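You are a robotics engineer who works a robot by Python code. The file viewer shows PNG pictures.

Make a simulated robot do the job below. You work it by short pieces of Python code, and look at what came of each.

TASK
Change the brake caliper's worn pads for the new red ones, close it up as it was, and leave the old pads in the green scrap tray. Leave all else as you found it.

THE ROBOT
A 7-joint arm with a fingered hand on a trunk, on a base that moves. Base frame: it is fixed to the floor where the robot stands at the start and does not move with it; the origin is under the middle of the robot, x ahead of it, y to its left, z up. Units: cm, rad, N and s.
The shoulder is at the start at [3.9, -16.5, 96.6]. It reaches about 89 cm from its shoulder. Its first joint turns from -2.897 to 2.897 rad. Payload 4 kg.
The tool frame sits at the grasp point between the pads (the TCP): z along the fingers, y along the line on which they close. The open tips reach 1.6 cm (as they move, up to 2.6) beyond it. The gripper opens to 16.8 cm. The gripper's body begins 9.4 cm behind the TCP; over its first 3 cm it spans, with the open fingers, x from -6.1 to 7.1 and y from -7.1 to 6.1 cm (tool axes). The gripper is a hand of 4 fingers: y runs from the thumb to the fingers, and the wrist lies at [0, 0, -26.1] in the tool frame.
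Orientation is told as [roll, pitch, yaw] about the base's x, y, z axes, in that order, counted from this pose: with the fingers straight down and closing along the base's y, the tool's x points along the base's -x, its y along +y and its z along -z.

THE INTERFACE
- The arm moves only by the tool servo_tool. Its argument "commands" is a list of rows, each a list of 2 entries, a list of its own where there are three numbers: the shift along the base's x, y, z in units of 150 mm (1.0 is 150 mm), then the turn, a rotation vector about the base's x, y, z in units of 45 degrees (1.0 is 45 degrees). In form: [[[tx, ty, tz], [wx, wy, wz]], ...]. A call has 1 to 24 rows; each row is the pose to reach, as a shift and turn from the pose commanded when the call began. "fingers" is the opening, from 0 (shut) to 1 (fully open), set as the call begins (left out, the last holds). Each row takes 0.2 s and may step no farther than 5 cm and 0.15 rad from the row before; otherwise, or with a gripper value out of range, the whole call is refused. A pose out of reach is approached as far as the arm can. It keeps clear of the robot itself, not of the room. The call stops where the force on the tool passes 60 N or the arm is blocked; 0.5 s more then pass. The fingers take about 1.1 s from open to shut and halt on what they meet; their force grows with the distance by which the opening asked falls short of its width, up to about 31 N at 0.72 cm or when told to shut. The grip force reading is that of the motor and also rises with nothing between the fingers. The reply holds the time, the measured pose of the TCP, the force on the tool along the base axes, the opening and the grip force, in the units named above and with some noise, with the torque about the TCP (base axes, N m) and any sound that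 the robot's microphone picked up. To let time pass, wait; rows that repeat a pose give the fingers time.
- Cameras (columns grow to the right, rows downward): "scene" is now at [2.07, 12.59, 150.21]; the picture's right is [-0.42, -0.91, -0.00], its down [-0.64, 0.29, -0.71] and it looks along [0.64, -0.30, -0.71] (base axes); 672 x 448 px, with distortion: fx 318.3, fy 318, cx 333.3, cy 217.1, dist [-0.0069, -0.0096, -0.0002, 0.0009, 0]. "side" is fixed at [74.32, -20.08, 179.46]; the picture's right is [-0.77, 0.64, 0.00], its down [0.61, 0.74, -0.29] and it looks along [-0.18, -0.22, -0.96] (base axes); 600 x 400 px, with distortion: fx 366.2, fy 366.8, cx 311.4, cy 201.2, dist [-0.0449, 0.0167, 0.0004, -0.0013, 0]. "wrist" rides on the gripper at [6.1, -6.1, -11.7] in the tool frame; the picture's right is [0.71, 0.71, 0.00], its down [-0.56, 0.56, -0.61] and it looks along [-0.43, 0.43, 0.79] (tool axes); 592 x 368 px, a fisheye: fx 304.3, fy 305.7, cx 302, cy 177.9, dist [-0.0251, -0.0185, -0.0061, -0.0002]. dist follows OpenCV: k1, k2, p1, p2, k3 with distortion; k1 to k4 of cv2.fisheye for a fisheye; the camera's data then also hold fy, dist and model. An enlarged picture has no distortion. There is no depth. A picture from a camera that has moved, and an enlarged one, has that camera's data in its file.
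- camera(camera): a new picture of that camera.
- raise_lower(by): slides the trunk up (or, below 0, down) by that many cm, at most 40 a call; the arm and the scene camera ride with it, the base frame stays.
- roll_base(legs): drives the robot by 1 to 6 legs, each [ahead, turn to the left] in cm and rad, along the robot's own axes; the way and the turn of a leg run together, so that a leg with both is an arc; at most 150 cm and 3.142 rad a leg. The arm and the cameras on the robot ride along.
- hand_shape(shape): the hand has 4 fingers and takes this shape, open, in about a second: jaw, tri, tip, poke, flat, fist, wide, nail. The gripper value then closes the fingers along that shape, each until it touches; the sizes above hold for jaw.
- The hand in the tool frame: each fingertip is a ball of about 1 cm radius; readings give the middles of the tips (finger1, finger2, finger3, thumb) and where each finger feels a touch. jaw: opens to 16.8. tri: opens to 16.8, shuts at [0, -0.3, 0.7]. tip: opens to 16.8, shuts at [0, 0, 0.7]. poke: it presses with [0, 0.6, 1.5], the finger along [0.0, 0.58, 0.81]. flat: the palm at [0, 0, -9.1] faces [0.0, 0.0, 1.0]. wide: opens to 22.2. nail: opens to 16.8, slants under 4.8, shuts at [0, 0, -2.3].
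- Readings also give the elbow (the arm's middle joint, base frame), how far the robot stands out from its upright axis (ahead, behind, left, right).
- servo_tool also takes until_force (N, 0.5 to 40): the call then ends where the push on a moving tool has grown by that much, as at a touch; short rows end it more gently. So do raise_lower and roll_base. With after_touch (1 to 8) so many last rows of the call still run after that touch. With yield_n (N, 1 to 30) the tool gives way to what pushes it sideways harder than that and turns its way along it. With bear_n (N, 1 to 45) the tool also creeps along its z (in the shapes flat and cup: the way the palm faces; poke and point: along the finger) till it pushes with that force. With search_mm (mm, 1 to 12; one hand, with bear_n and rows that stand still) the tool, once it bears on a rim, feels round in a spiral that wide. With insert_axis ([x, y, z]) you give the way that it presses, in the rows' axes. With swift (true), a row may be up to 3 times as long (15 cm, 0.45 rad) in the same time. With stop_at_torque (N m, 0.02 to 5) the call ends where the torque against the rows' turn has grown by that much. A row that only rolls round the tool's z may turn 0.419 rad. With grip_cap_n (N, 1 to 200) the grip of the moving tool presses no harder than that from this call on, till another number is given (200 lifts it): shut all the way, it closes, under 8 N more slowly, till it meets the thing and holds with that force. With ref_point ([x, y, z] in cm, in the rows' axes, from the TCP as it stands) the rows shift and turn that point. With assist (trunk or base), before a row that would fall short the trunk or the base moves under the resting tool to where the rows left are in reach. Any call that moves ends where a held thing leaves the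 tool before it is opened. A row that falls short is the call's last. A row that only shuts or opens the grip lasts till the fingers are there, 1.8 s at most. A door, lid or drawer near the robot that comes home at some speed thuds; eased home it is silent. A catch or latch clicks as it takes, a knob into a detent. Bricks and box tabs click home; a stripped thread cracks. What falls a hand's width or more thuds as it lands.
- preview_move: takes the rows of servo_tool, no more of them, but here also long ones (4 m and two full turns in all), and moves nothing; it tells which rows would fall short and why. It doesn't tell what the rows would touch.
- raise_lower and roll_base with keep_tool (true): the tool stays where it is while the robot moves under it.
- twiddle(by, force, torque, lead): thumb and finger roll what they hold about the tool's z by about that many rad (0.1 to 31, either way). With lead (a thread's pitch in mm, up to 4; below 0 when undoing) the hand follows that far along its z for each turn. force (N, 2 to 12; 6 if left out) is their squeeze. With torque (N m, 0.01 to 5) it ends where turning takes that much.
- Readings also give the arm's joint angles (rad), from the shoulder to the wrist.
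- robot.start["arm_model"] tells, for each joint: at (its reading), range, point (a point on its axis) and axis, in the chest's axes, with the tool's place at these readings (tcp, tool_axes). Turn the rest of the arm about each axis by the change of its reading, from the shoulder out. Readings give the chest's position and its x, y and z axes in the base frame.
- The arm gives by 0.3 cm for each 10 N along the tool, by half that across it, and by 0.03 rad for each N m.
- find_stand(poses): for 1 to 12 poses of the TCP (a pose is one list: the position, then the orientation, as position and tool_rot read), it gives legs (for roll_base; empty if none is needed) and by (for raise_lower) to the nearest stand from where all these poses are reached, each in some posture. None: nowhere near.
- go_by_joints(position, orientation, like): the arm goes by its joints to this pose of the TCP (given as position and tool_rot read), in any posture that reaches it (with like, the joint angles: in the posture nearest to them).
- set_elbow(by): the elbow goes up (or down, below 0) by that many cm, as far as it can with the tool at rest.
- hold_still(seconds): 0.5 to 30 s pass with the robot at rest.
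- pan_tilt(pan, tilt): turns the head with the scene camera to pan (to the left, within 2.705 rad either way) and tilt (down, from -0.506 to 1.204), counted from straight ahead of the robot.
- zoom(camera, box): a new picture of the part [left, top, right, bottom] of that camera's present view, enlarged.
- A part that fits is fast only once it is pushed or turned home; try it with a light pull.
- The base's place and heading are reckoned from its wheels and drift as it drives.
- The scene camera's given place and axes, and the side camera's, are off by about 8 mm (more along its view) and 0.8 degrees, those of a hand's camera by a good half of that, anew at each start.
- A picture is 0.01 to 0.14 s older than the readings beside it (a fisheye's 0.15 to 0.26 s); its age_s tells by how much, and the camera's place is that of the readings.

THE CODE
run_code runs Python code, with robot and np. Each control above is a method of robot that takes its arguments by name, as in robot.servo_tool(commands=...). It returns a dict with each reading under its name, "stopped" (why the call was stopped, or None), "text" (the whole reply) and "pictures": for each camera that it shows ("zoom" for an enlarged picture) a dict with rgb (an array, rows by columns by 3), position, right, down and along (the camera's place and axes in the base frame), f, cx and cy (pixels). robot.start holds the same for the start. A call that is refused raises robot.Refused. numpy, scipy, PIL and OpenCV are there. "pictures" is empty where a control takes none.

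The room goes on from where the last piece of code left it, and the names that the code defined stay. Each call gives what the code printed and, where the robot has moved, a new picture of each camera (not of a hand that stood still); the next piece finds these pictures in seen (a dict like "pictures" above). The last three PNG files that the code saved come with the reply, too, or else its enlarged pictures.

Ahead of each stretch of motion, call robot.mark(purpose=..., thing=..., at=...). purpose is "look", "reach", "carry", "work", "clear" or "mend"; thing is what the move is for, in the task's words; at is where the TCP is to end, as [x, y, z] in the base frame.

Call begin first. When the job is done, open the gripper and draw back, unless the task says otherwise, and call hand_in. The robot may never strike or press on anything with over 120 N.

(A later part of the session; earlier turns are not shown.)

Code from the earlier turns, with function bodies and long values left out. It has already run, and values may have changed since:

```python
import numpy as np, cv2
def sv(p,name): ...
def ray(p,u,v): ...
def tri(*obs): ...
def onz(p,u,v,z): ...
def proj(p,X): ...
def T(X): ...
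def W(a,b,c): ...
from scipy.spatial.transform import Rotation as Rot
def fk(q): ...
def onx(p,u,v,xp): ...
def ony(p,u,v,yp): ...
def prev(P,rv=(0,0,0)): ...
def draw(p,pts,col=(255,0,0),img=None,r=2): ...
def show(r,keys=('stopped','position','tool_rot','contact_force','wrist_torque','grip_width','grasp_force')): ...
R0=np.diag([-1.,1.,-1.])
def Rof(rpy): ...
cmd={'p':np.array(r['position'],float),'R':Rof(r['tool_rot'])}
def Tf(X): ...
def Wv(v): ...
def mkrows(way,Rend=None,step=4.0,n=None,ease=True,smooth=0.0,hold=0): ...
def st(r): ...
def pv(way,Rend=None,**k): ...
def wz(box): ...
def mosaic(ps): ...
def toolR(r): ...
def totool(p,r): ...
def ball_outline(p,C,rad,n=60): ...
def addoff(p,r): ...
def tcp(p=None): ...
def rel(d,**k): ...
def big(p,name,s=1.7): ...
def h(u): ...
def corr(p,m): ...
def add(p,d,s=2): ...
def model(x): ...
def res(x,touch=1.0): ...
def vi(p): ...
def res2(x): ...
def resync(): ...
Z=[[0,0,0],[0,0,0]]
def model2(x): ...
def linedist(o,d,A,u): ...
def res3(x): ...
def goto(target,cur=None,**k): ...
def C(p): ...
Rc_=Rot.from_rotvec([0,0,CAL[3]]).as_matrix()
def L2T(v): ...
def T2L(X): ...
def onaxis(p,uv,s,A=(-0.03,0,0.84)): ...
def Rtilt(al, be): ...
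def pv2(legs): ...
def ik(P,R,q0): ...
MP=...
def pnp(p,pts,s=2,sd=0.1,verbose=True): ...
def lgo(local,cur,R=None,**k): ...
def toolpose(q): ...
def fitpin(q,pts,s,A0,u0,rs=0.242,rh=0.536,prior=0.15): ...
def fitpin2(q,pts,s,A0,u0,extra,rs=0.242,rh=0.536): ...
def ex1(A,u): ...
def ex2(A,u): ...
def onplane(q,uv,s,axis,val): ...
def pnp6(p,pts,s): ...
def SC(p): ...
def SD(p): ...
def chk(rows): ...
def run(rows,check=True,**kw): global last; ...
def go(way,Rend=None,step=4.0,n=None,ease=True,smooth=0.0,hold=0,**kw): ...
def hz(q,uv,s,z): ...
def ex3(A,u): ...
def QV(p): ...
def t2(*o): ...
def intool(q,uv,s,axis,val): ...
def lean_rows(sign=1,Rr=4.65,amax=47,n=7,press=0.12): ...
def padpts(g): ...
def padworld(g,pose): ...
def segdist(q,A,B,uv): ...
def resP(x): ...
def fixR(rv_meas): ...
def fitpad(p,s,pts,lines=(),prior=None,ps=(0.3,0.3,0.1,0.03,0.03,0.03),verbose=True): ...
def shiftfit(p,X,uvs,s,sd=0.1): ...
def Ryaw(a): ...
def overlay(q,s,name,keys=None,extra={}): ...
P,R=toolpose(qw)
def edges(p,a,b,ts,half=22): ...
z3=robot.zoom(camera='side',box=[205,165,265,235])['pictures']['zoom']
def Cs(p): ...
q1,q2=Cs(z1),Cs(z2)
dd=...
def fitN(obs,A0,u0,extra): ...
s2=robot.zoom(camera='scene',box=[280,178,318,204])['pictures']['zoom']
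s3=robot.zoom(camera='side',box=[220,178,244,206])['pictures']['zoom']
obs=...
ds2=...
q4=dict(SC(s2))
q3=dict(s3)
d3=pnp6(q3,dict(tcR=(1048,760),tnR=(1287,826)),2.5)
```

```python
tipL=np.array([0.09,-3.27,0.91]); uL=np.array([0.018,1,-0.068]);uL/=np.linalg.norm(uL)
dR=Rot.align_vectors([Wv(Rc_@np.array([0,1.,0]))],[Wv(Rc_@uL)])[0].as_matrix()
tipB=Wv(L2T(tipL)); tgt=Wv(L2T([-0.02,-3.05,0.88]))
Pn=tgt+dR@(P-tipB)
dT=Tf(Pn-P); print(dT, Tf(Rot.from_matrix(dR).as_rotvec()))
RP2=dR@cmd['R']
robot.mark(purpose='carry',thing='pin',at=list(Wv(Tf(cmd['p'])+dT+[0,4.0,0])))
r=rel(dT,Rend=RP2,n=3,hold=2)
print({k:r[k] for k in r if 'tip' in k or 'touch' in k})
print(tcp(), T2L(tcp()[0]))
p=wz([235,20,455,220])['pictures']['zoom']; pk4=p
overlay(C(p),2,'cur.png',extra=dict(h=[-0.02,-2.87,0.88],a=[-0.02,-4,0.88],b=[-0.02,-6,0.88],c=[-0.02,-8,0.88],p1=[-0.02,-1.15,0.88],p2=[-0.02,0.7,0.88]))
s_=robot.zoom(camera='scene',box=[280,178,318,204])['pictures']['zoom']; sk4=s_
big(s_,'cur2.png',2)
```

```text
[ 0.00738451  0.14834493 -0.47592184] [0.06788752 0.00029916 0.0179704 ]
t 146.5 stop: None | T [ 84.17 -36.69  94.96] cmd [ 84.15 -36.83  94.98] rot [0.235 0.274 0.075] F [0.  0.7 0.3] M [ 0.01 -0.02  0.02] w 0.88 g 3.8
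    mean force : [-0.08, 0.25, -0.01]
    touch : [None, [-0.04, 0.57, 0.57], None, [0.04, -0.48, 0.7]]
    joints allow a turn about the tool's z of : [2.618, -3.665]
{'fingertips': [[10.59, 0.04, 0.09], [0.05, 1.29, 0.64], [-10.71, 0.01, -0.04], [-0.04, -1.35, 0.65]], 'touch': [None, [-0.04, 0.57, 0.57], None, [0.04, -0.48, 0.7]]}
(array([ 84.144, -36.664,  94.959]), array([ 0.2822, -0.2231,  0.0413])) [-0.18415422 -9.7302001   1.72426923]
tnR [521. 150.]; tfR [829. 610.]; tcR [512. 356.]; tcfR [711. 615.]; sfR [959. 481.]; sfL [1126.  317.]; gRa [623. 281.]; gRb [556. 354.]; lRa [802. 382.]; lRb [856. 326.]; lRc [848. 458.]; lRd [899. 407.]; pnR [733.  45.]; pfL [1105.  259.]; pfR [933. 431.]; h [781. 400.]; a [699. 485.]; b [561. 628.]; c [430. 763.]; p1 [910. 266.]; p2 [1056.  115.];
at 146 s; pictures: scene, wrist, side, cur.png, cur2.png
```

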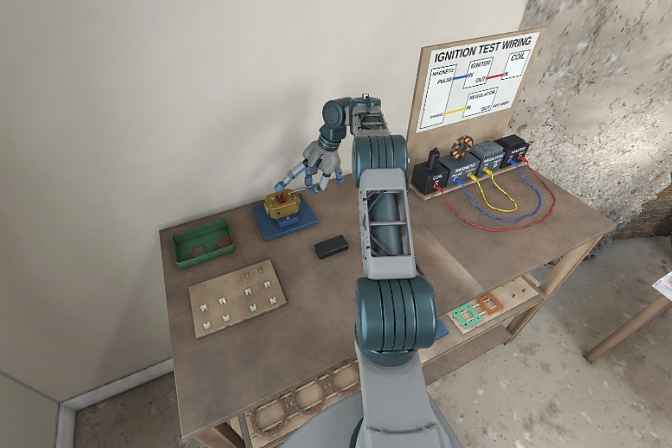

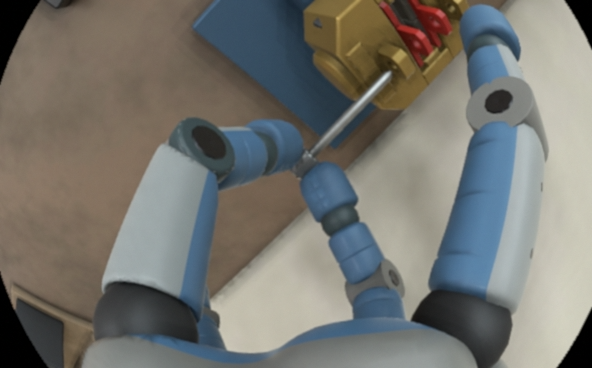

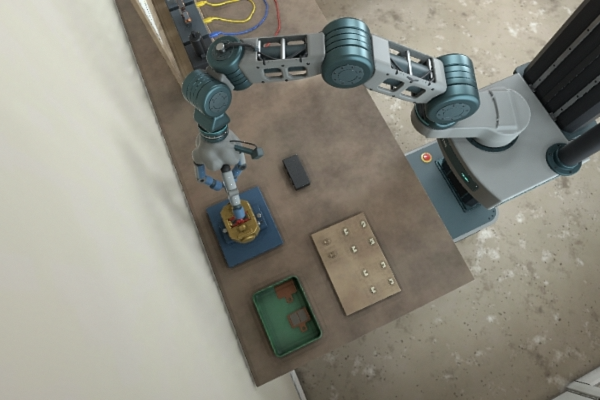

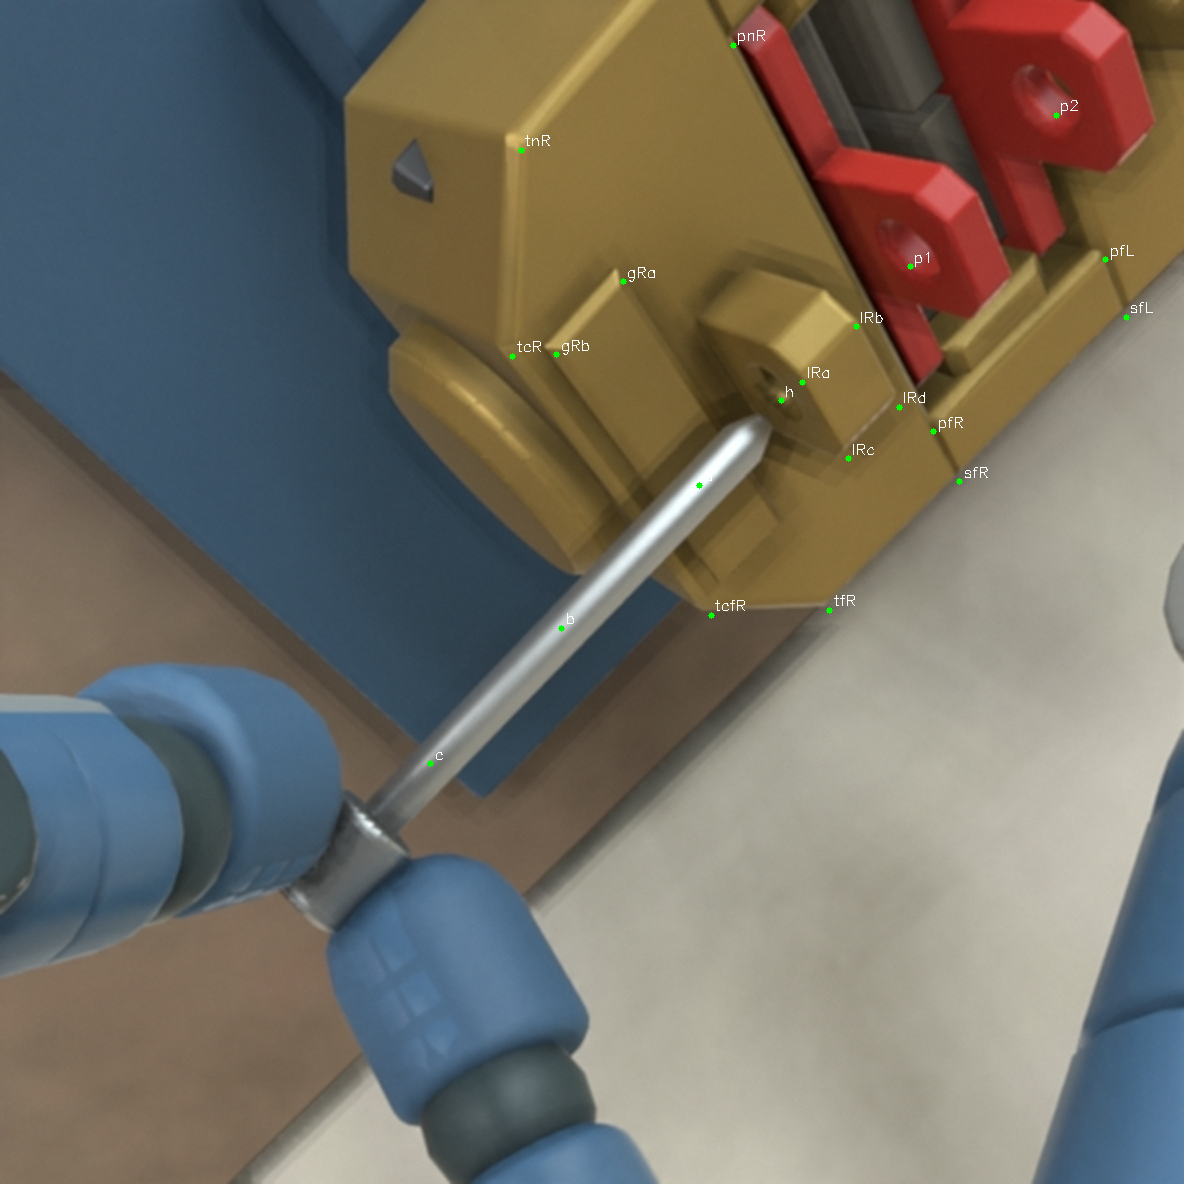

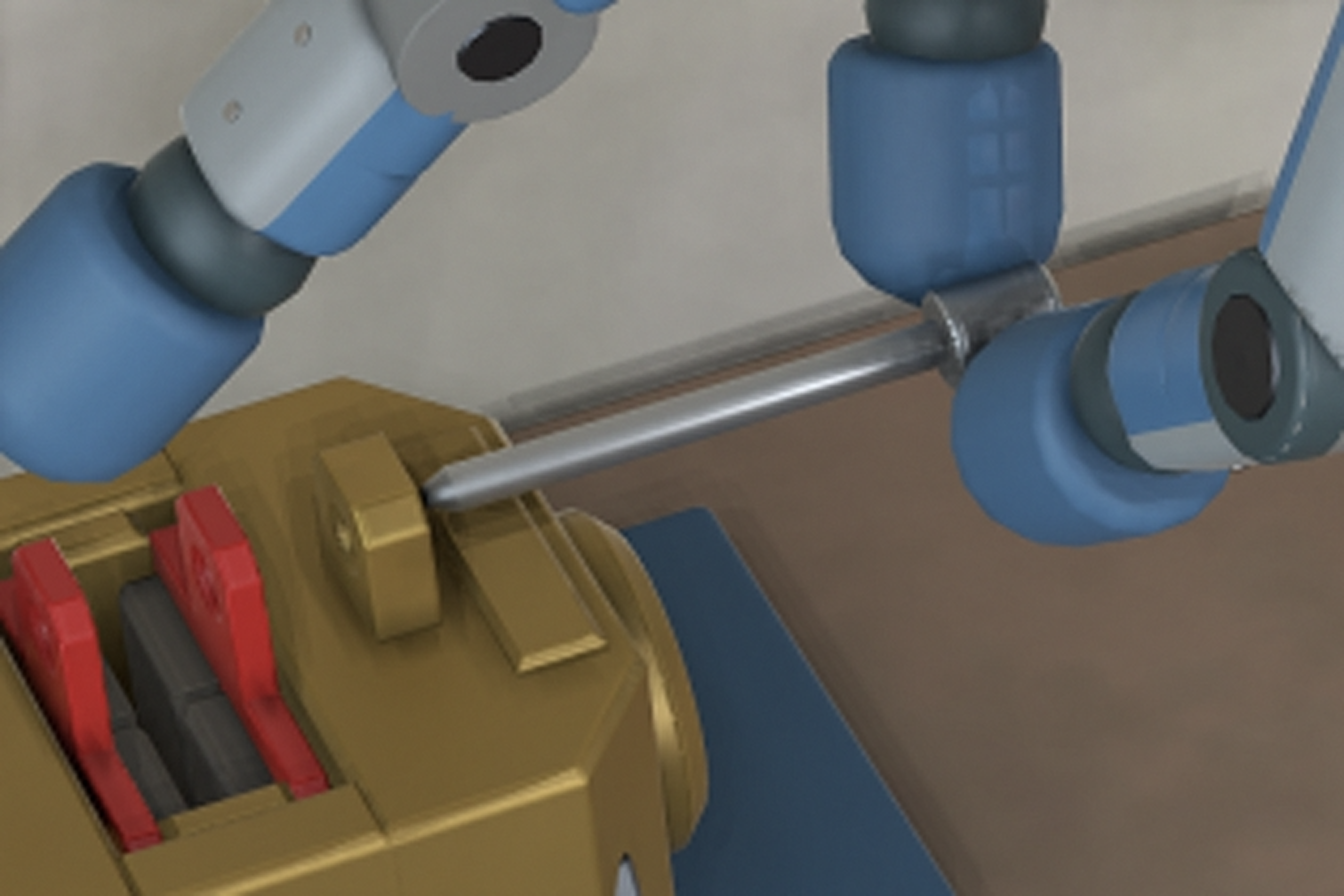

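```python
qw4=pnp(pk4,dict(tnR=(513,139),tfR=(826,604),tcR=(505,349),tcfR=(706,609),sfR=(957,474),gRa=(615,271),gRb=(547,347),lRc=(842,453),lRd=(894,399)),sd=0.2)
P4,R4=toolpose(qw4)
hT=np.array([0.08,-0.03,0.79]);tT_=np.array([6.12,0.02,2.58])
print('head',T2L(Tf(P4+R4@hT)).round(3),'tip',T2L(Tf(P4+R4@tT_)).round(3))
print('hole',onplane(qw4,(775,391),2,1,-2.87),'p1',onplane(qw4,(906,250),2,1,-1.1),'p2',onplane(qw4,(1046,98),2,1,0.65))
for z in (0.7,0.88,1.05): print(z,'tip',onplane(qw4,(766,421),2,2,z),'in',onplane(qw4,(380,826),2,2,z))
ds2=pnp6(SC(sk4),dict(gRa=(521,671),gRb=(603,643),snR=(383,838),pnR=(354,783),lRc=(384,433),lRd=(321,452),tcfR=(495,420)),2)
q4=dict(SC(sk4));q4['position']=q4['position']+Wv(ds2)
for z in (0.7,0.88,1.05): print(z,'tip',onplane(q4,(424,497),2,2,z),'in',onplane(q4,(945,343),2,2,z),'hole',onplane(q4,(343,535),2,2,z),onplane(q4,(205,578),2,2,z))
```

```text
shift [ 0.139  0.016 -0.026] TCP [ 84.283 -36.648  94.933] local [-0.045 -9.714  1.698] res [-0.2  0.1 -0.4  0.3 -0.3 -0.7 -0.1  0.2 -0.5  0.7  0.4  0.8  0.9 -0.5  0.4 -0.9 -0.   0.1]
head [ 0.09  -9.417  0.974] tip [ 0.114 -3.117  0.95 ]
hole [-0.049 -2.87   0.893] p1 [-0.06  -1.1    0.855] p2 [-0.148  0.65   0.9  ]
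0.7 tip [ 0.29  -3.033  0.7  ] in [ 0.341 -8.897  0.7  ]
0.88 tip [ 0.147 -3.095  0.88 ] in [ 0.198 -8.869  0.88 ]
1.05 tip [ 0.012 -3.153  1.05 ] in [ 0.062 -8.843  1.05 ]
[ 0.16 -0.06 -0.23] [-0.6 -1.2  0.1  0.3  0.5  0.   0.4  0.7 -0.3  0.8  0.2  0.3 -0.3 -1.   0.2 -0.1 -0.2]
0.7 tip [ 0.485 -3.2    0.7  ] in [ 0.512 -9.008  0.7  ] hole [ 0.271 -2.242  0.7  ] [ 0.232 -0.739  0.7  ]
0.88 tip [ 0.278 -3.144  0.88 ] in [ 0.305 -8.935  0.88 ] hole [ 0.065 -2.189  0.88 ] [ 0.026 -0.69   0.88 ]
1.05 tip [ 0.083 -3.091  1.05 ] in [ 0.109 -8.867  1.05 ] hole [-0.13  -2.139  1.05 ] [-0.168 -0.643  1.05 ]
at 146 s; pictures: none, as the robot has not moved
```

```python
robot.mark(purpose='work',thing='pin',at=list(Wv(Tf(cmd['p'])+[-0.16,3.9,-0.08])))
c0=Tf(cmd['p'])
def lin(ds): return [[list(Wv(np.array(d_))/15),[0,0,0]] for d_ in ds]
ds=[[-0.15,0.03,-0.08],[-0.15,0.2,-0.08],[-0.15,0.5,-0.08],[-0.15,0.85,-0.08],[-0.15,1.2,-0.08],[-0.155,1.6,-0.08],[-0.155,1.6,-0.08],[-0.155,1.6,-0.08]]
r=run(lin(ds),until_force=4)
print({k:r[k] for k in r if 'tip' in k or 'touch' in k})
print(tcp(), T2L(tcp()[0]))
p=wz([235,20,455,220])['pictures']['zoom']; pk5=p
overlay(C(p),2,'cur.png',extra=dict(h=[-0.05,-2.87,0.88],a=[-0.05,-4,0.88],b=[-0.05,-6,0.88],p1=[-0.05,-1.1,0.88],p2=[-0.05,0.65,0.88]))
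s_=robot.zoom(camera='scene',box=[272,178,318,208])['pictures']['zoom']; sk5=s_
big(s_,'cur2.png',2)
```

```text
t 148.2 stop: None | T [ 84.09 -35.17  94.77] cmd [ 83.99 -35.23  94.9 ] rot [0.236 0.275 0.074] F [-0.2 -0.1 -0.2] M [ 0.01  0.   -0.03] w 0.9 g 3.7
    mean force : [-0.34, 0.4, -0.17]
    touch : [None, [-0.02, 0.6, 0.63], None, [-0.12, -0.41, 0.68]]
    joints allow a turn about the tool's z of : [2.618, -3.84]
{'fingertips': [[10.59, 0.04, 0.09], [0.05, 1.29, 0.64], [-10.71, 0.01, -0.04], [-0.04, -1.35, 0.65]], 'touch': [None, [-0.02, 0.6, 0.63], None, [-0.12, -0.41, 0.68]]}
(array([ 83.914, -35.167,  94.779]), array([ 0.2828, -0.2234,  0.041 ])) [-0.40755532 -8.23220112  1.54426923]
tnR [429. 302.]; tfR [756. 713.]; tfL [1183.  294.]; tcR [427. 491.]; tcfR [637. 722.]; snR [589. 120.]; sfR [882. 590.]; sfL [1043.  432.]; gRa [534. 421.]; gRb [470. 490.]; lRa [708. 521.]; lRb [759. 469.]; lRc [757. 589.]; lRd [806. 540.]; lLa [1121.   96.]; lLb [1180.   35.]; lLc [1151.  193.]; pnR [637. 197.]; pfL [1019.  379.]; pfR [854. 545.]; h [691. 529.]; a [613. 610.]; b [480. 747.]; p1 [819. 397.]; p2 [952. 260.];
at 148 s; pictures: scene, wrist, side, cur.png, cur2.png
```

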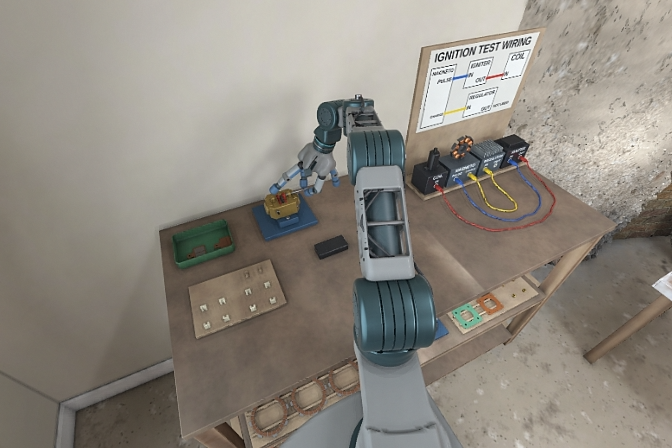

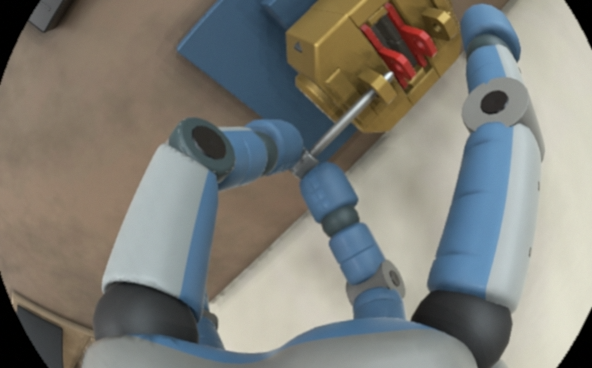

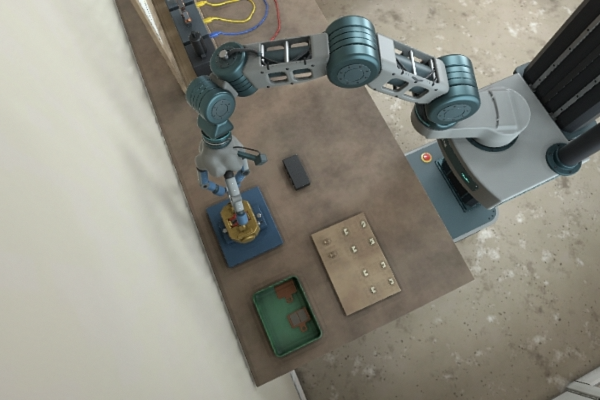

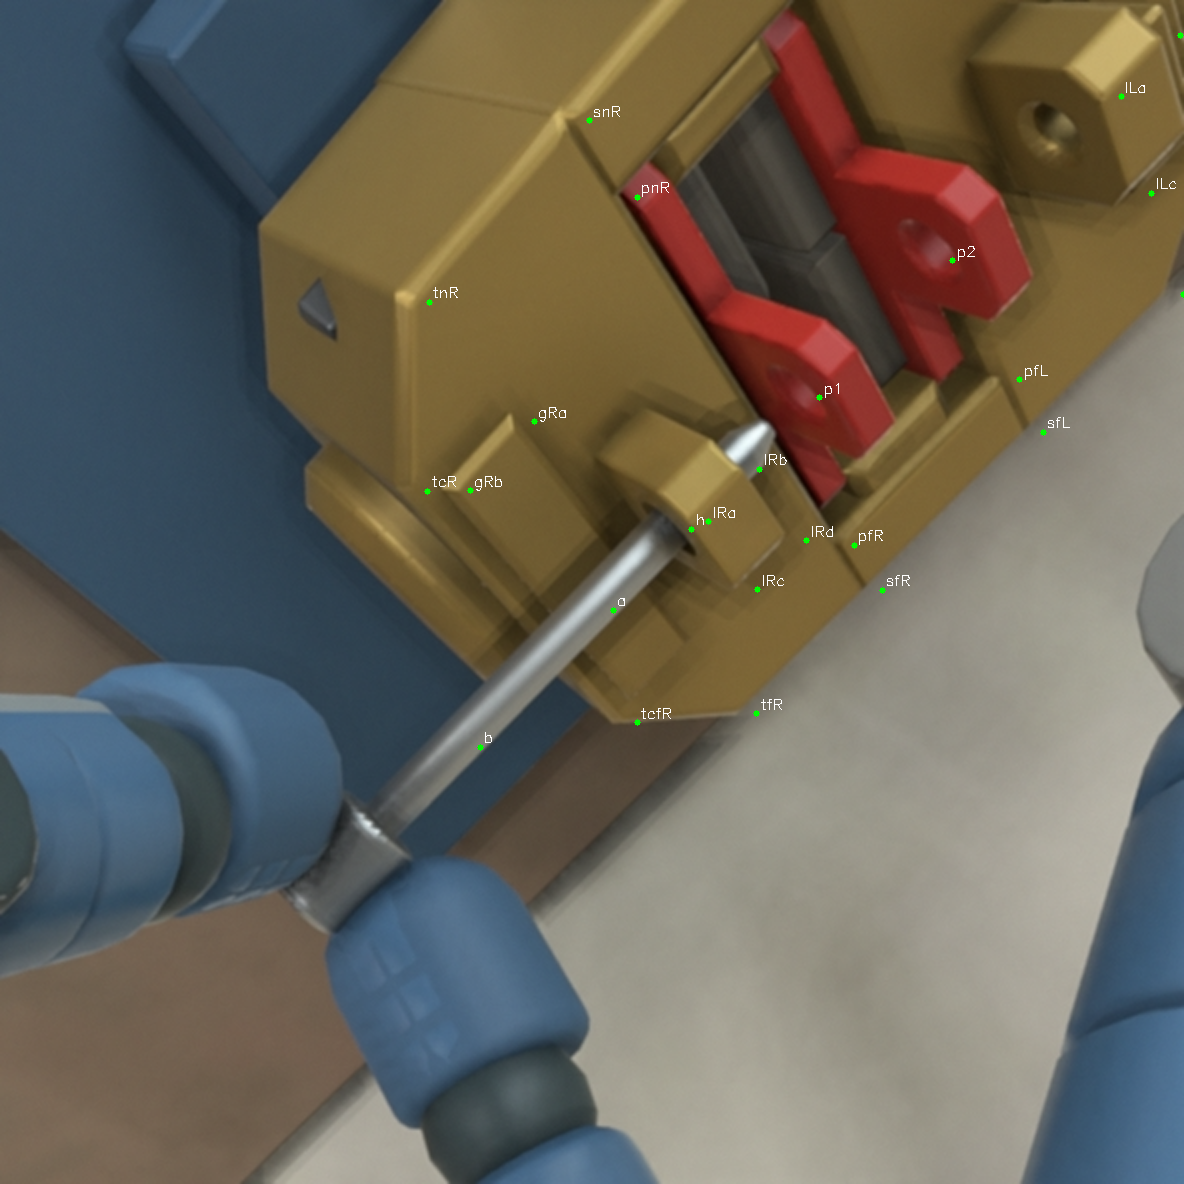

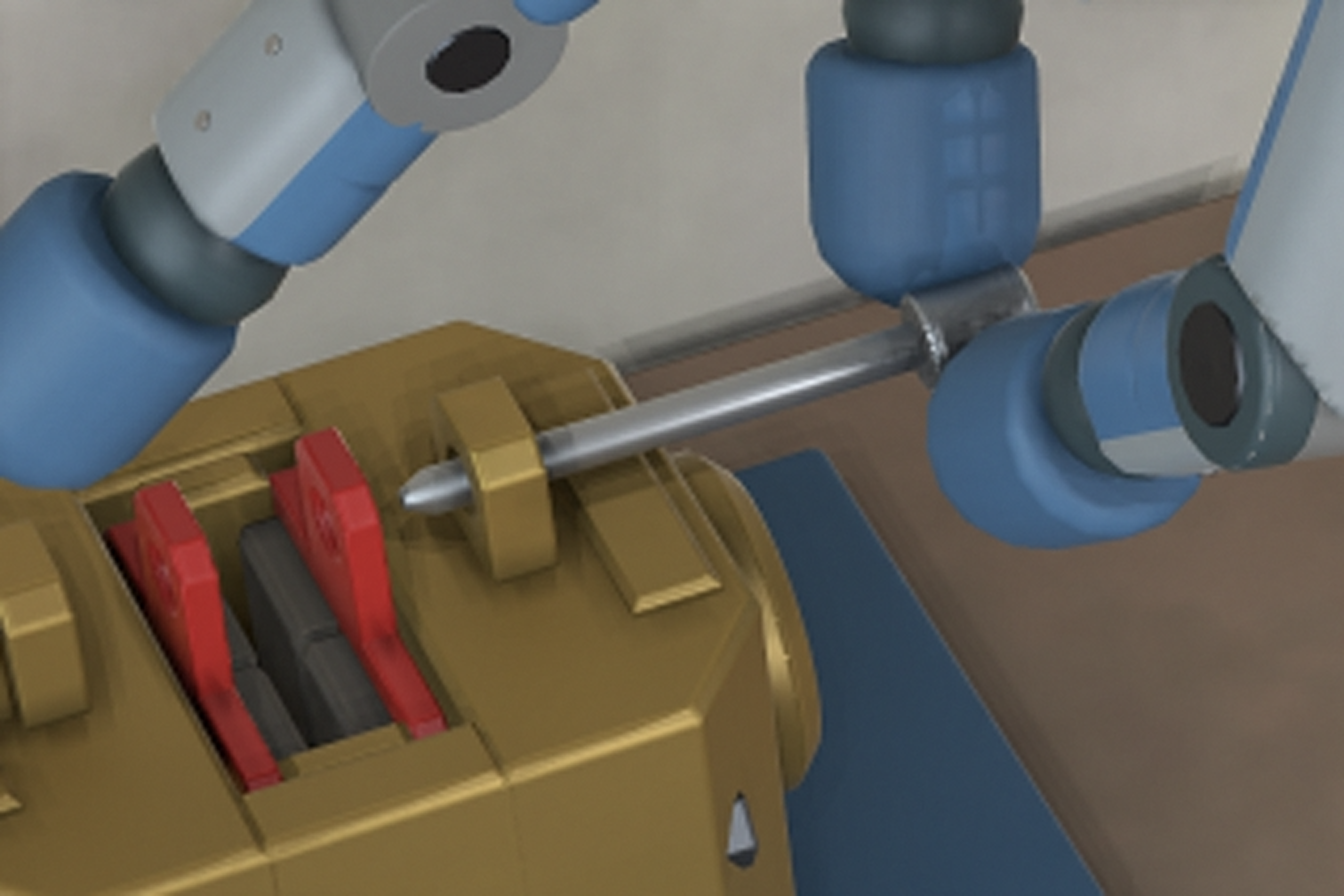

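```python
qw5=pnp(pk5,dict(tnR=(405,298),tfR=(737,713),tcR=(405,485),tcfR=(615,722),sfR=(864,587),sfL=(1025,428),gRa=(511,415),gRb=(446,489),lRc=(733,588),lRd=(783,537),snR=(563,115),pnR=(617,193)),sd=0.3)
P5,R5=toolpose(qw5)
print('head',T2L(Tf(P5+R5@hT)).round(3),'tip',T2L(Tf(P5+R5@tT_)).round(3))
print('p1',onplane(qw5,(793,392),2,1,-1.1),'p2',onplane(qw5,(924,248),2,1,0.65),'lug',onplane(qw5,(1050,131),2,1,2.2))
for z in (0.88,): print(z,'tip',onplane(qw5,(769,425),2,2,z),'in',onplane(qw5,(381,828),2,2,z),'p1',onplane(qw5,(793,392),2,2,z),'p2',onplane(qw5,(924,248),2,2,z))
```

```text
shift [0.184 0.144 0.066] TCP [ 84.098 -35.023  94.845] local [-0.223 -8.089  1.61 ] res [-0.8 -0.2  0.6 -0.8 -0.5  1.4  1.5 -0.8 -0.1  0.2 -0.2  0.5 -0.3  1.3  0.3 -0.8  1.1 -0.7  0.5  0.1  0.1  0.3 -2.3 -0.1]
head [-0.088 -7.791  0.886] tip [-0.062 -1.492  0.865]
p1 [-0.049 -1.1    0.809] p2 [-0.149  0.65   0.846] lug [-0.014  2.2    0.826]
0.88 tip [-0.031 -1.495  0.88 ] in [-0.02  -7.241  0.88 ] p1 [-0.105 -1.127  0.88 ] p2 [-0.176  0.632  0.88 ]
at 148 s; pictures: none, as the robot has not moved
```

```python
ds=[[0,y,0] for y in (0.25,0.55,0.9,1.25,1.6,1.9,2.15,2.35,2.35,2.35)]
r=run(lin(ds),until_force=4)
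print({k:r[k] for k in r if 'tip' in k or 'touch' in k})
print(tcp(), T2L(tcp()[0]))
p=wz([235,20,455,220])['pictures']['zoom']; pk6=p
big(p,'cur.png',2)
s_=robot.zoom(camera='scene',box=[266,178,318,212])['pictures']['zoom']; sk6=s_
big(s_,'cur2.png',2)
```

```text
t 150.4 stop: None | T [ 83.98 -32.87  94.98] cmd [ 83.99 -32.88  94.9 ] rot [0.235 0.274 0.074] F [ 0.8  0.  -1.3] M [ 0.02 -0.03 -0.01] w 0.92 g 4.2
    mean force : [0.17, 0.24, -0.37]
    touch : [None, [0.05, 0.6, 0.61], None, [-0.04, -0.45, 0.64]]
    joints allow a turn about the tool's z of : [2.793, -4.014]
{'fingertips': [[10.59, 0.04, 0.09], [0.05, 1.29, 0.64], [-10.71, 0.01, -0.04], [-0.05, -1.21, 0.58]], 'touch': [None, [0.05, 0.6, 0.61], None, [-0.04, -0.45, 0.64]]}
(array([ 83.962, -32.749,  94.769]), array([ 0.2814, -0.2228,  0.0417])) [-0.34890064 -5.81443611  1.53426923]
at 150 s; pictures: scene, wrist, side, cur.png, cur2.png
```

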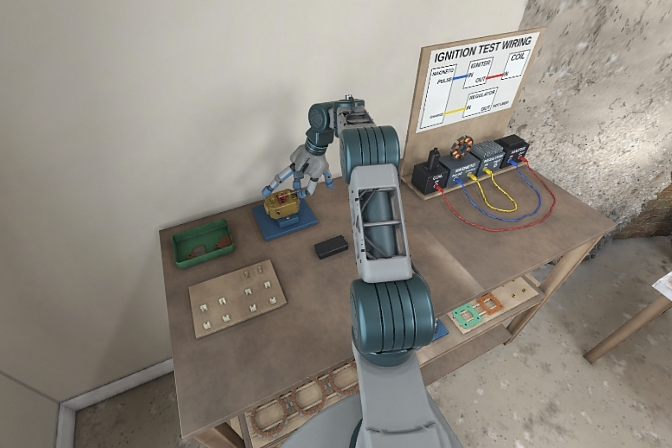

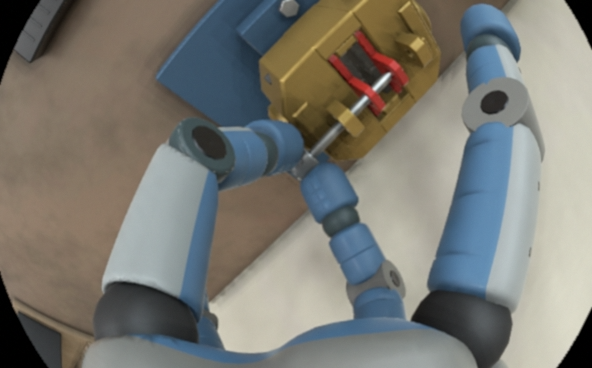

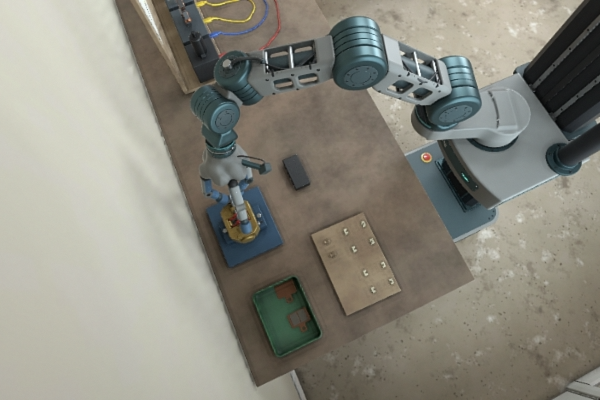

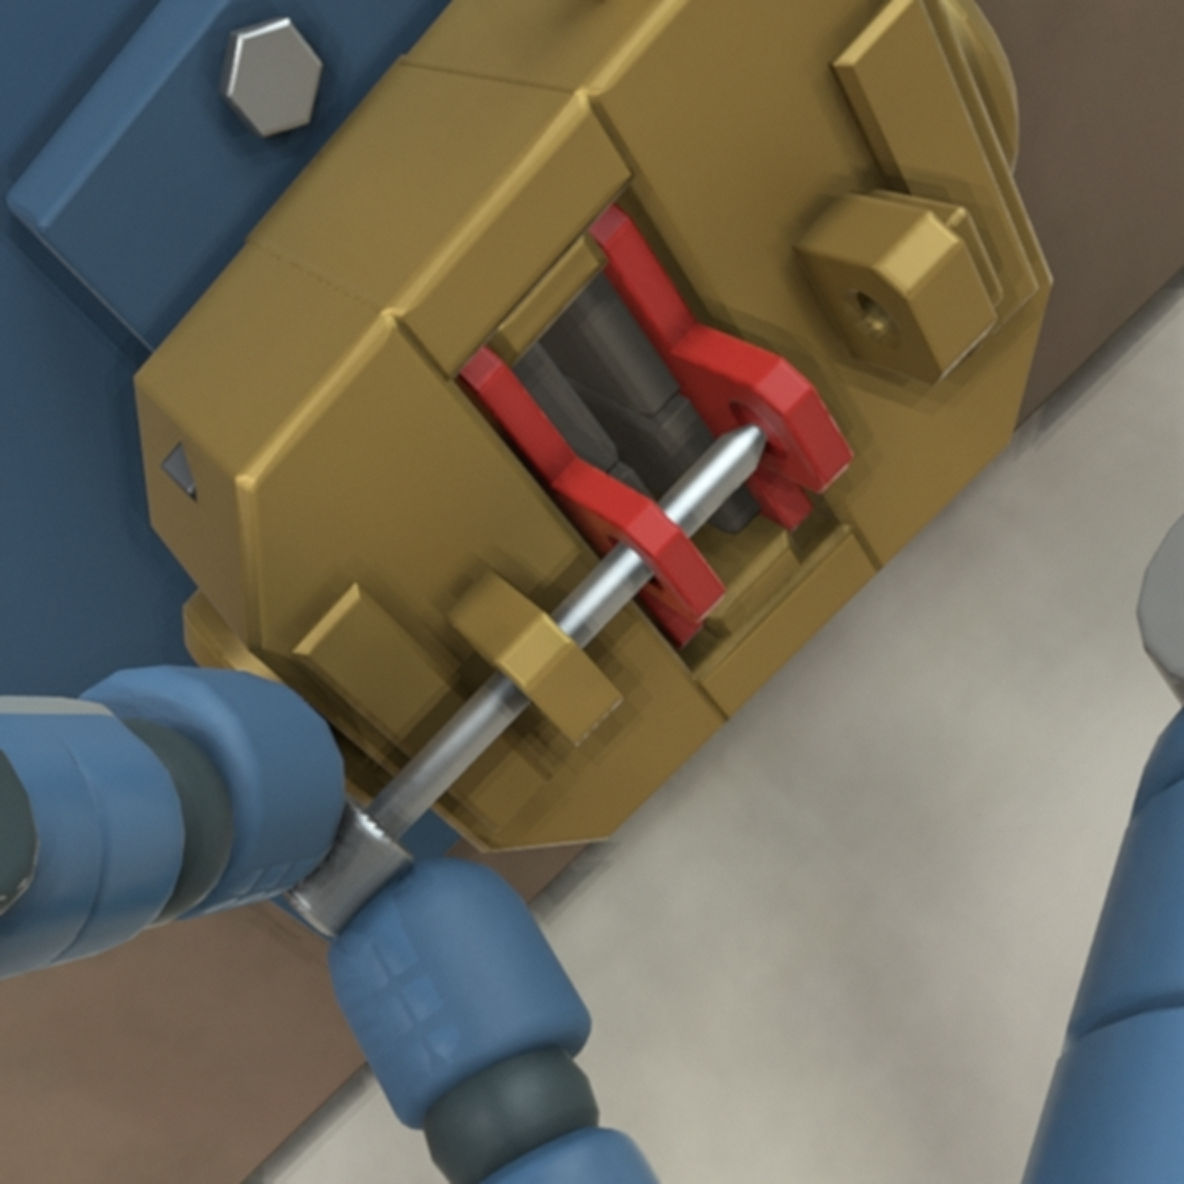

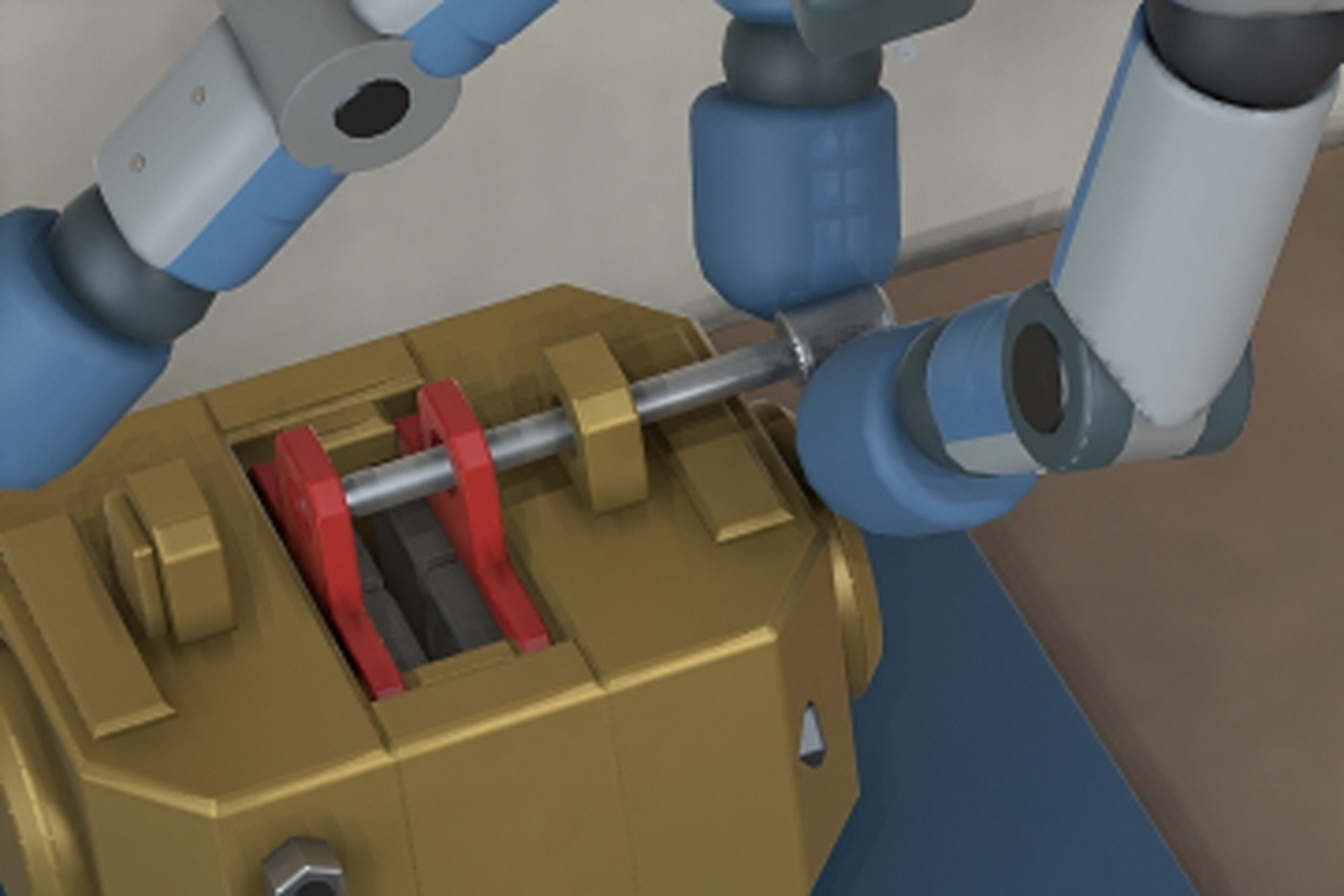

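```python
qw6=pnp(pk6,dict(tnR=(246,484),tfR=(609,839),tcfR=(485,852),sfR=(727,719),sfL=(880,567),gRa=(356,585),gRb=(297,653),lRc=(576,742),lRd=(623,696),snR=(390,316),snL=(584,94),pnR=(453,377),pnL=(632,174),gLb=(838,68),tcfL=(1053,281)),sd=0.3)
P6,R6=toolpose(qw6)
print('head',T2L(Tf(P6+R6@hT)).round(3),'tip',T2L(Tf(P6+R6@tT_)).round(3))
off=qw6['tcp']-Tf(cmd['p']); print('off',off)
RQ=Ryaw(0.004)@Rtilt(np.radians(6),np.radians(5))
RQt=RQ@R0
ballT=np.array([0,1.83,0.7])
def tcp_for_ball(bl): return Tf(Wv(L2T(bl))-RQt@ballT)-off
pA=tcp_for_ball([-0.05,-7.35,1.15]); pH=tcp_for_ball([-0.05,-4.9,1.2])
c0=Tf(cmd['p']); print(c0,pA,pH)
rows=[Z]+mkrows([c0+[-0.1,-1.3,0.2],[pA[0]+0.9,pA[1]-0.15,pA[2]],pA],RQ,n=6,smooth=0.5,hold=2)
print(robot.preview_move(commands=rows)['text'])
```

```text
shift [ 0.035 -0.035  0.222] TCP [ 83.997 -32.784  94.991] local [-0.314 -5.849  1.756] res [-0.8 -0.6 -0.4 -1.6  1.2 -1.5 -0.2  0.1 -1.   1.7  0.1  1.  -0.  -0.7  0.3  0.7 -0.5  0.8  1.  -0.4  0.5  0.9 -3.4  1.8  0.4 -0.4  1.3 -4.1 -0.6  0.1]
head [-0.18  -5.553  1.031] tip [-0.157  0.747  1.001]
off [0.00543889 0.09311755 0.09369668]
[ 83.99134694 -32.87679735  94.8969018 ] [ 82.3788221  -34.45705356  94.82505529] [ 82.36802594 -32.00707735  94.87505529]
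every row is in reach
fingertips at the last pose, as now bent (base frame): [[73.0, -44.7, 95.8], [71.7, -55.2, 94.3], [67.7, -65.2, 93.7], [69.3, -54.6, 94.1]]
at 150 s; pictures: scene, wrist, side
```

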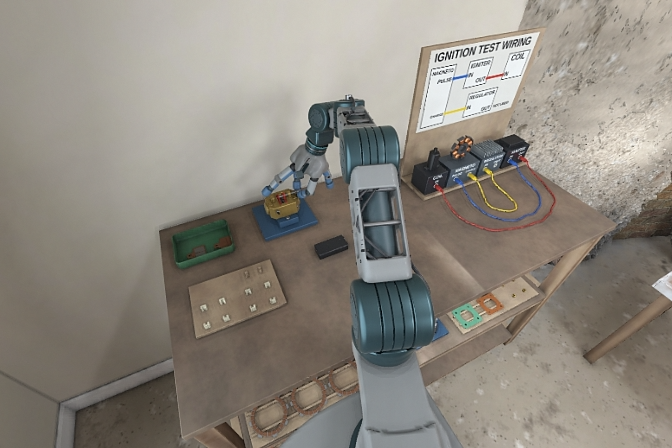

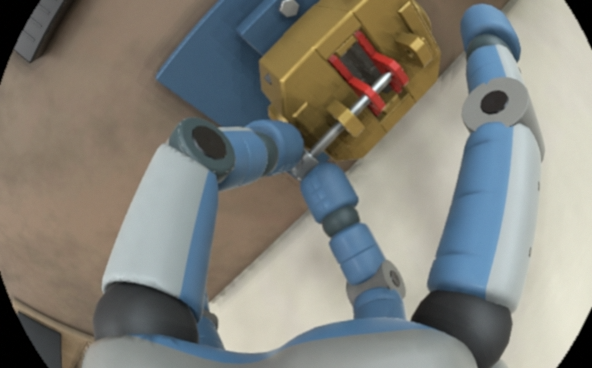

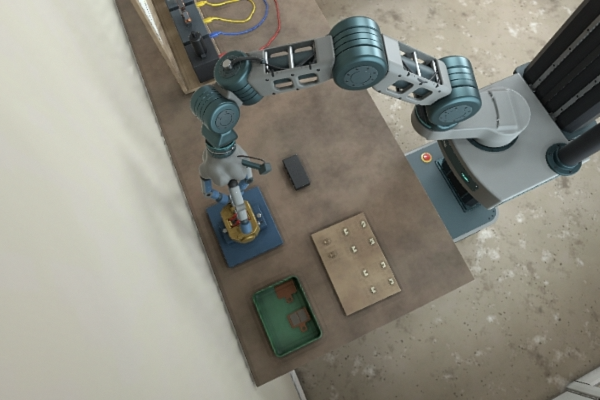

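```python
off=np.array([0.07,0.12,0.0])
RQ=Ryaw(0.004)@Rtilt(np.radians(7),np.radians(5)); RQt=RQ@R0
pA=tcp_for_ball([-0.05,-7.55,1.15]); pH=tcp_for_ball([-0.05,-4.9,1.2])
print(c0,pA,pH)
robot.mark(purpose='reach',thing='pin',at=list(Wv(pA)))
rows=[Z,Z]+mkrows([c0+[-0.1,-1.4,0.15],[pA[0]+0.9,pA[1]-0.1,pA[2]],pA],RQ,n=6,smooth=0.5,hold=2)
r=run(rows,fingers=0.115)
print({k:r[k] for k in r if 'tip' in k or 'touch' in k})
print(tcp(), T2L(tcp()[0]))
p=wz([235,20,455,220])['pictures']['zoom']; pk7=p
big(p,'cur.png',2)
s_=robot.zoom(camera='scene',box=[266,178,318,212])['pictures']['zoom']; sk7=s_
big(s_,'cur2.png',2)
z3=robot.zoom(camera='side',box=[205,175,265,235])['pictures']['zoom']; big(z3,'cur3.png',2)
```

```text
[ 83.99134694 -32.87679735  94.8969018 ] [ 82.3153114  -34.6960721   94.91737421] [ 82.30363393 -32.04609783  94.96737421]
t 153.2 stop: None | T [ 82.2  -34.65  94.83] cmd [ 82.32 -34.7   94.92] rot [0.084 0.123 0.022] F [-0.3 -0.5 -0.6] M [ 0.   -0.01  0.  ] w 2.08 g 0.1
    mean force : [-0.21, 0.03, -0.09]
    joints allow a turn about the tool's z of : [2.793, -3.84]
{'fingertips': [[12.41, 0.03, -1.19], [0.01, 1.84, 0.62], [-12.33, 0.02, -1.27], [-0.03, -1.91, 0.68]]}
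(array([ 82.119, -34.576,  94.949]), array([ 0.1273, -0.0846,  0.0182])) [-2.19993359 -7.63329702  1.71426923]
at 153 s; pictures: scene, wrist, side, cur.png, cur2.png, cur3.png
```

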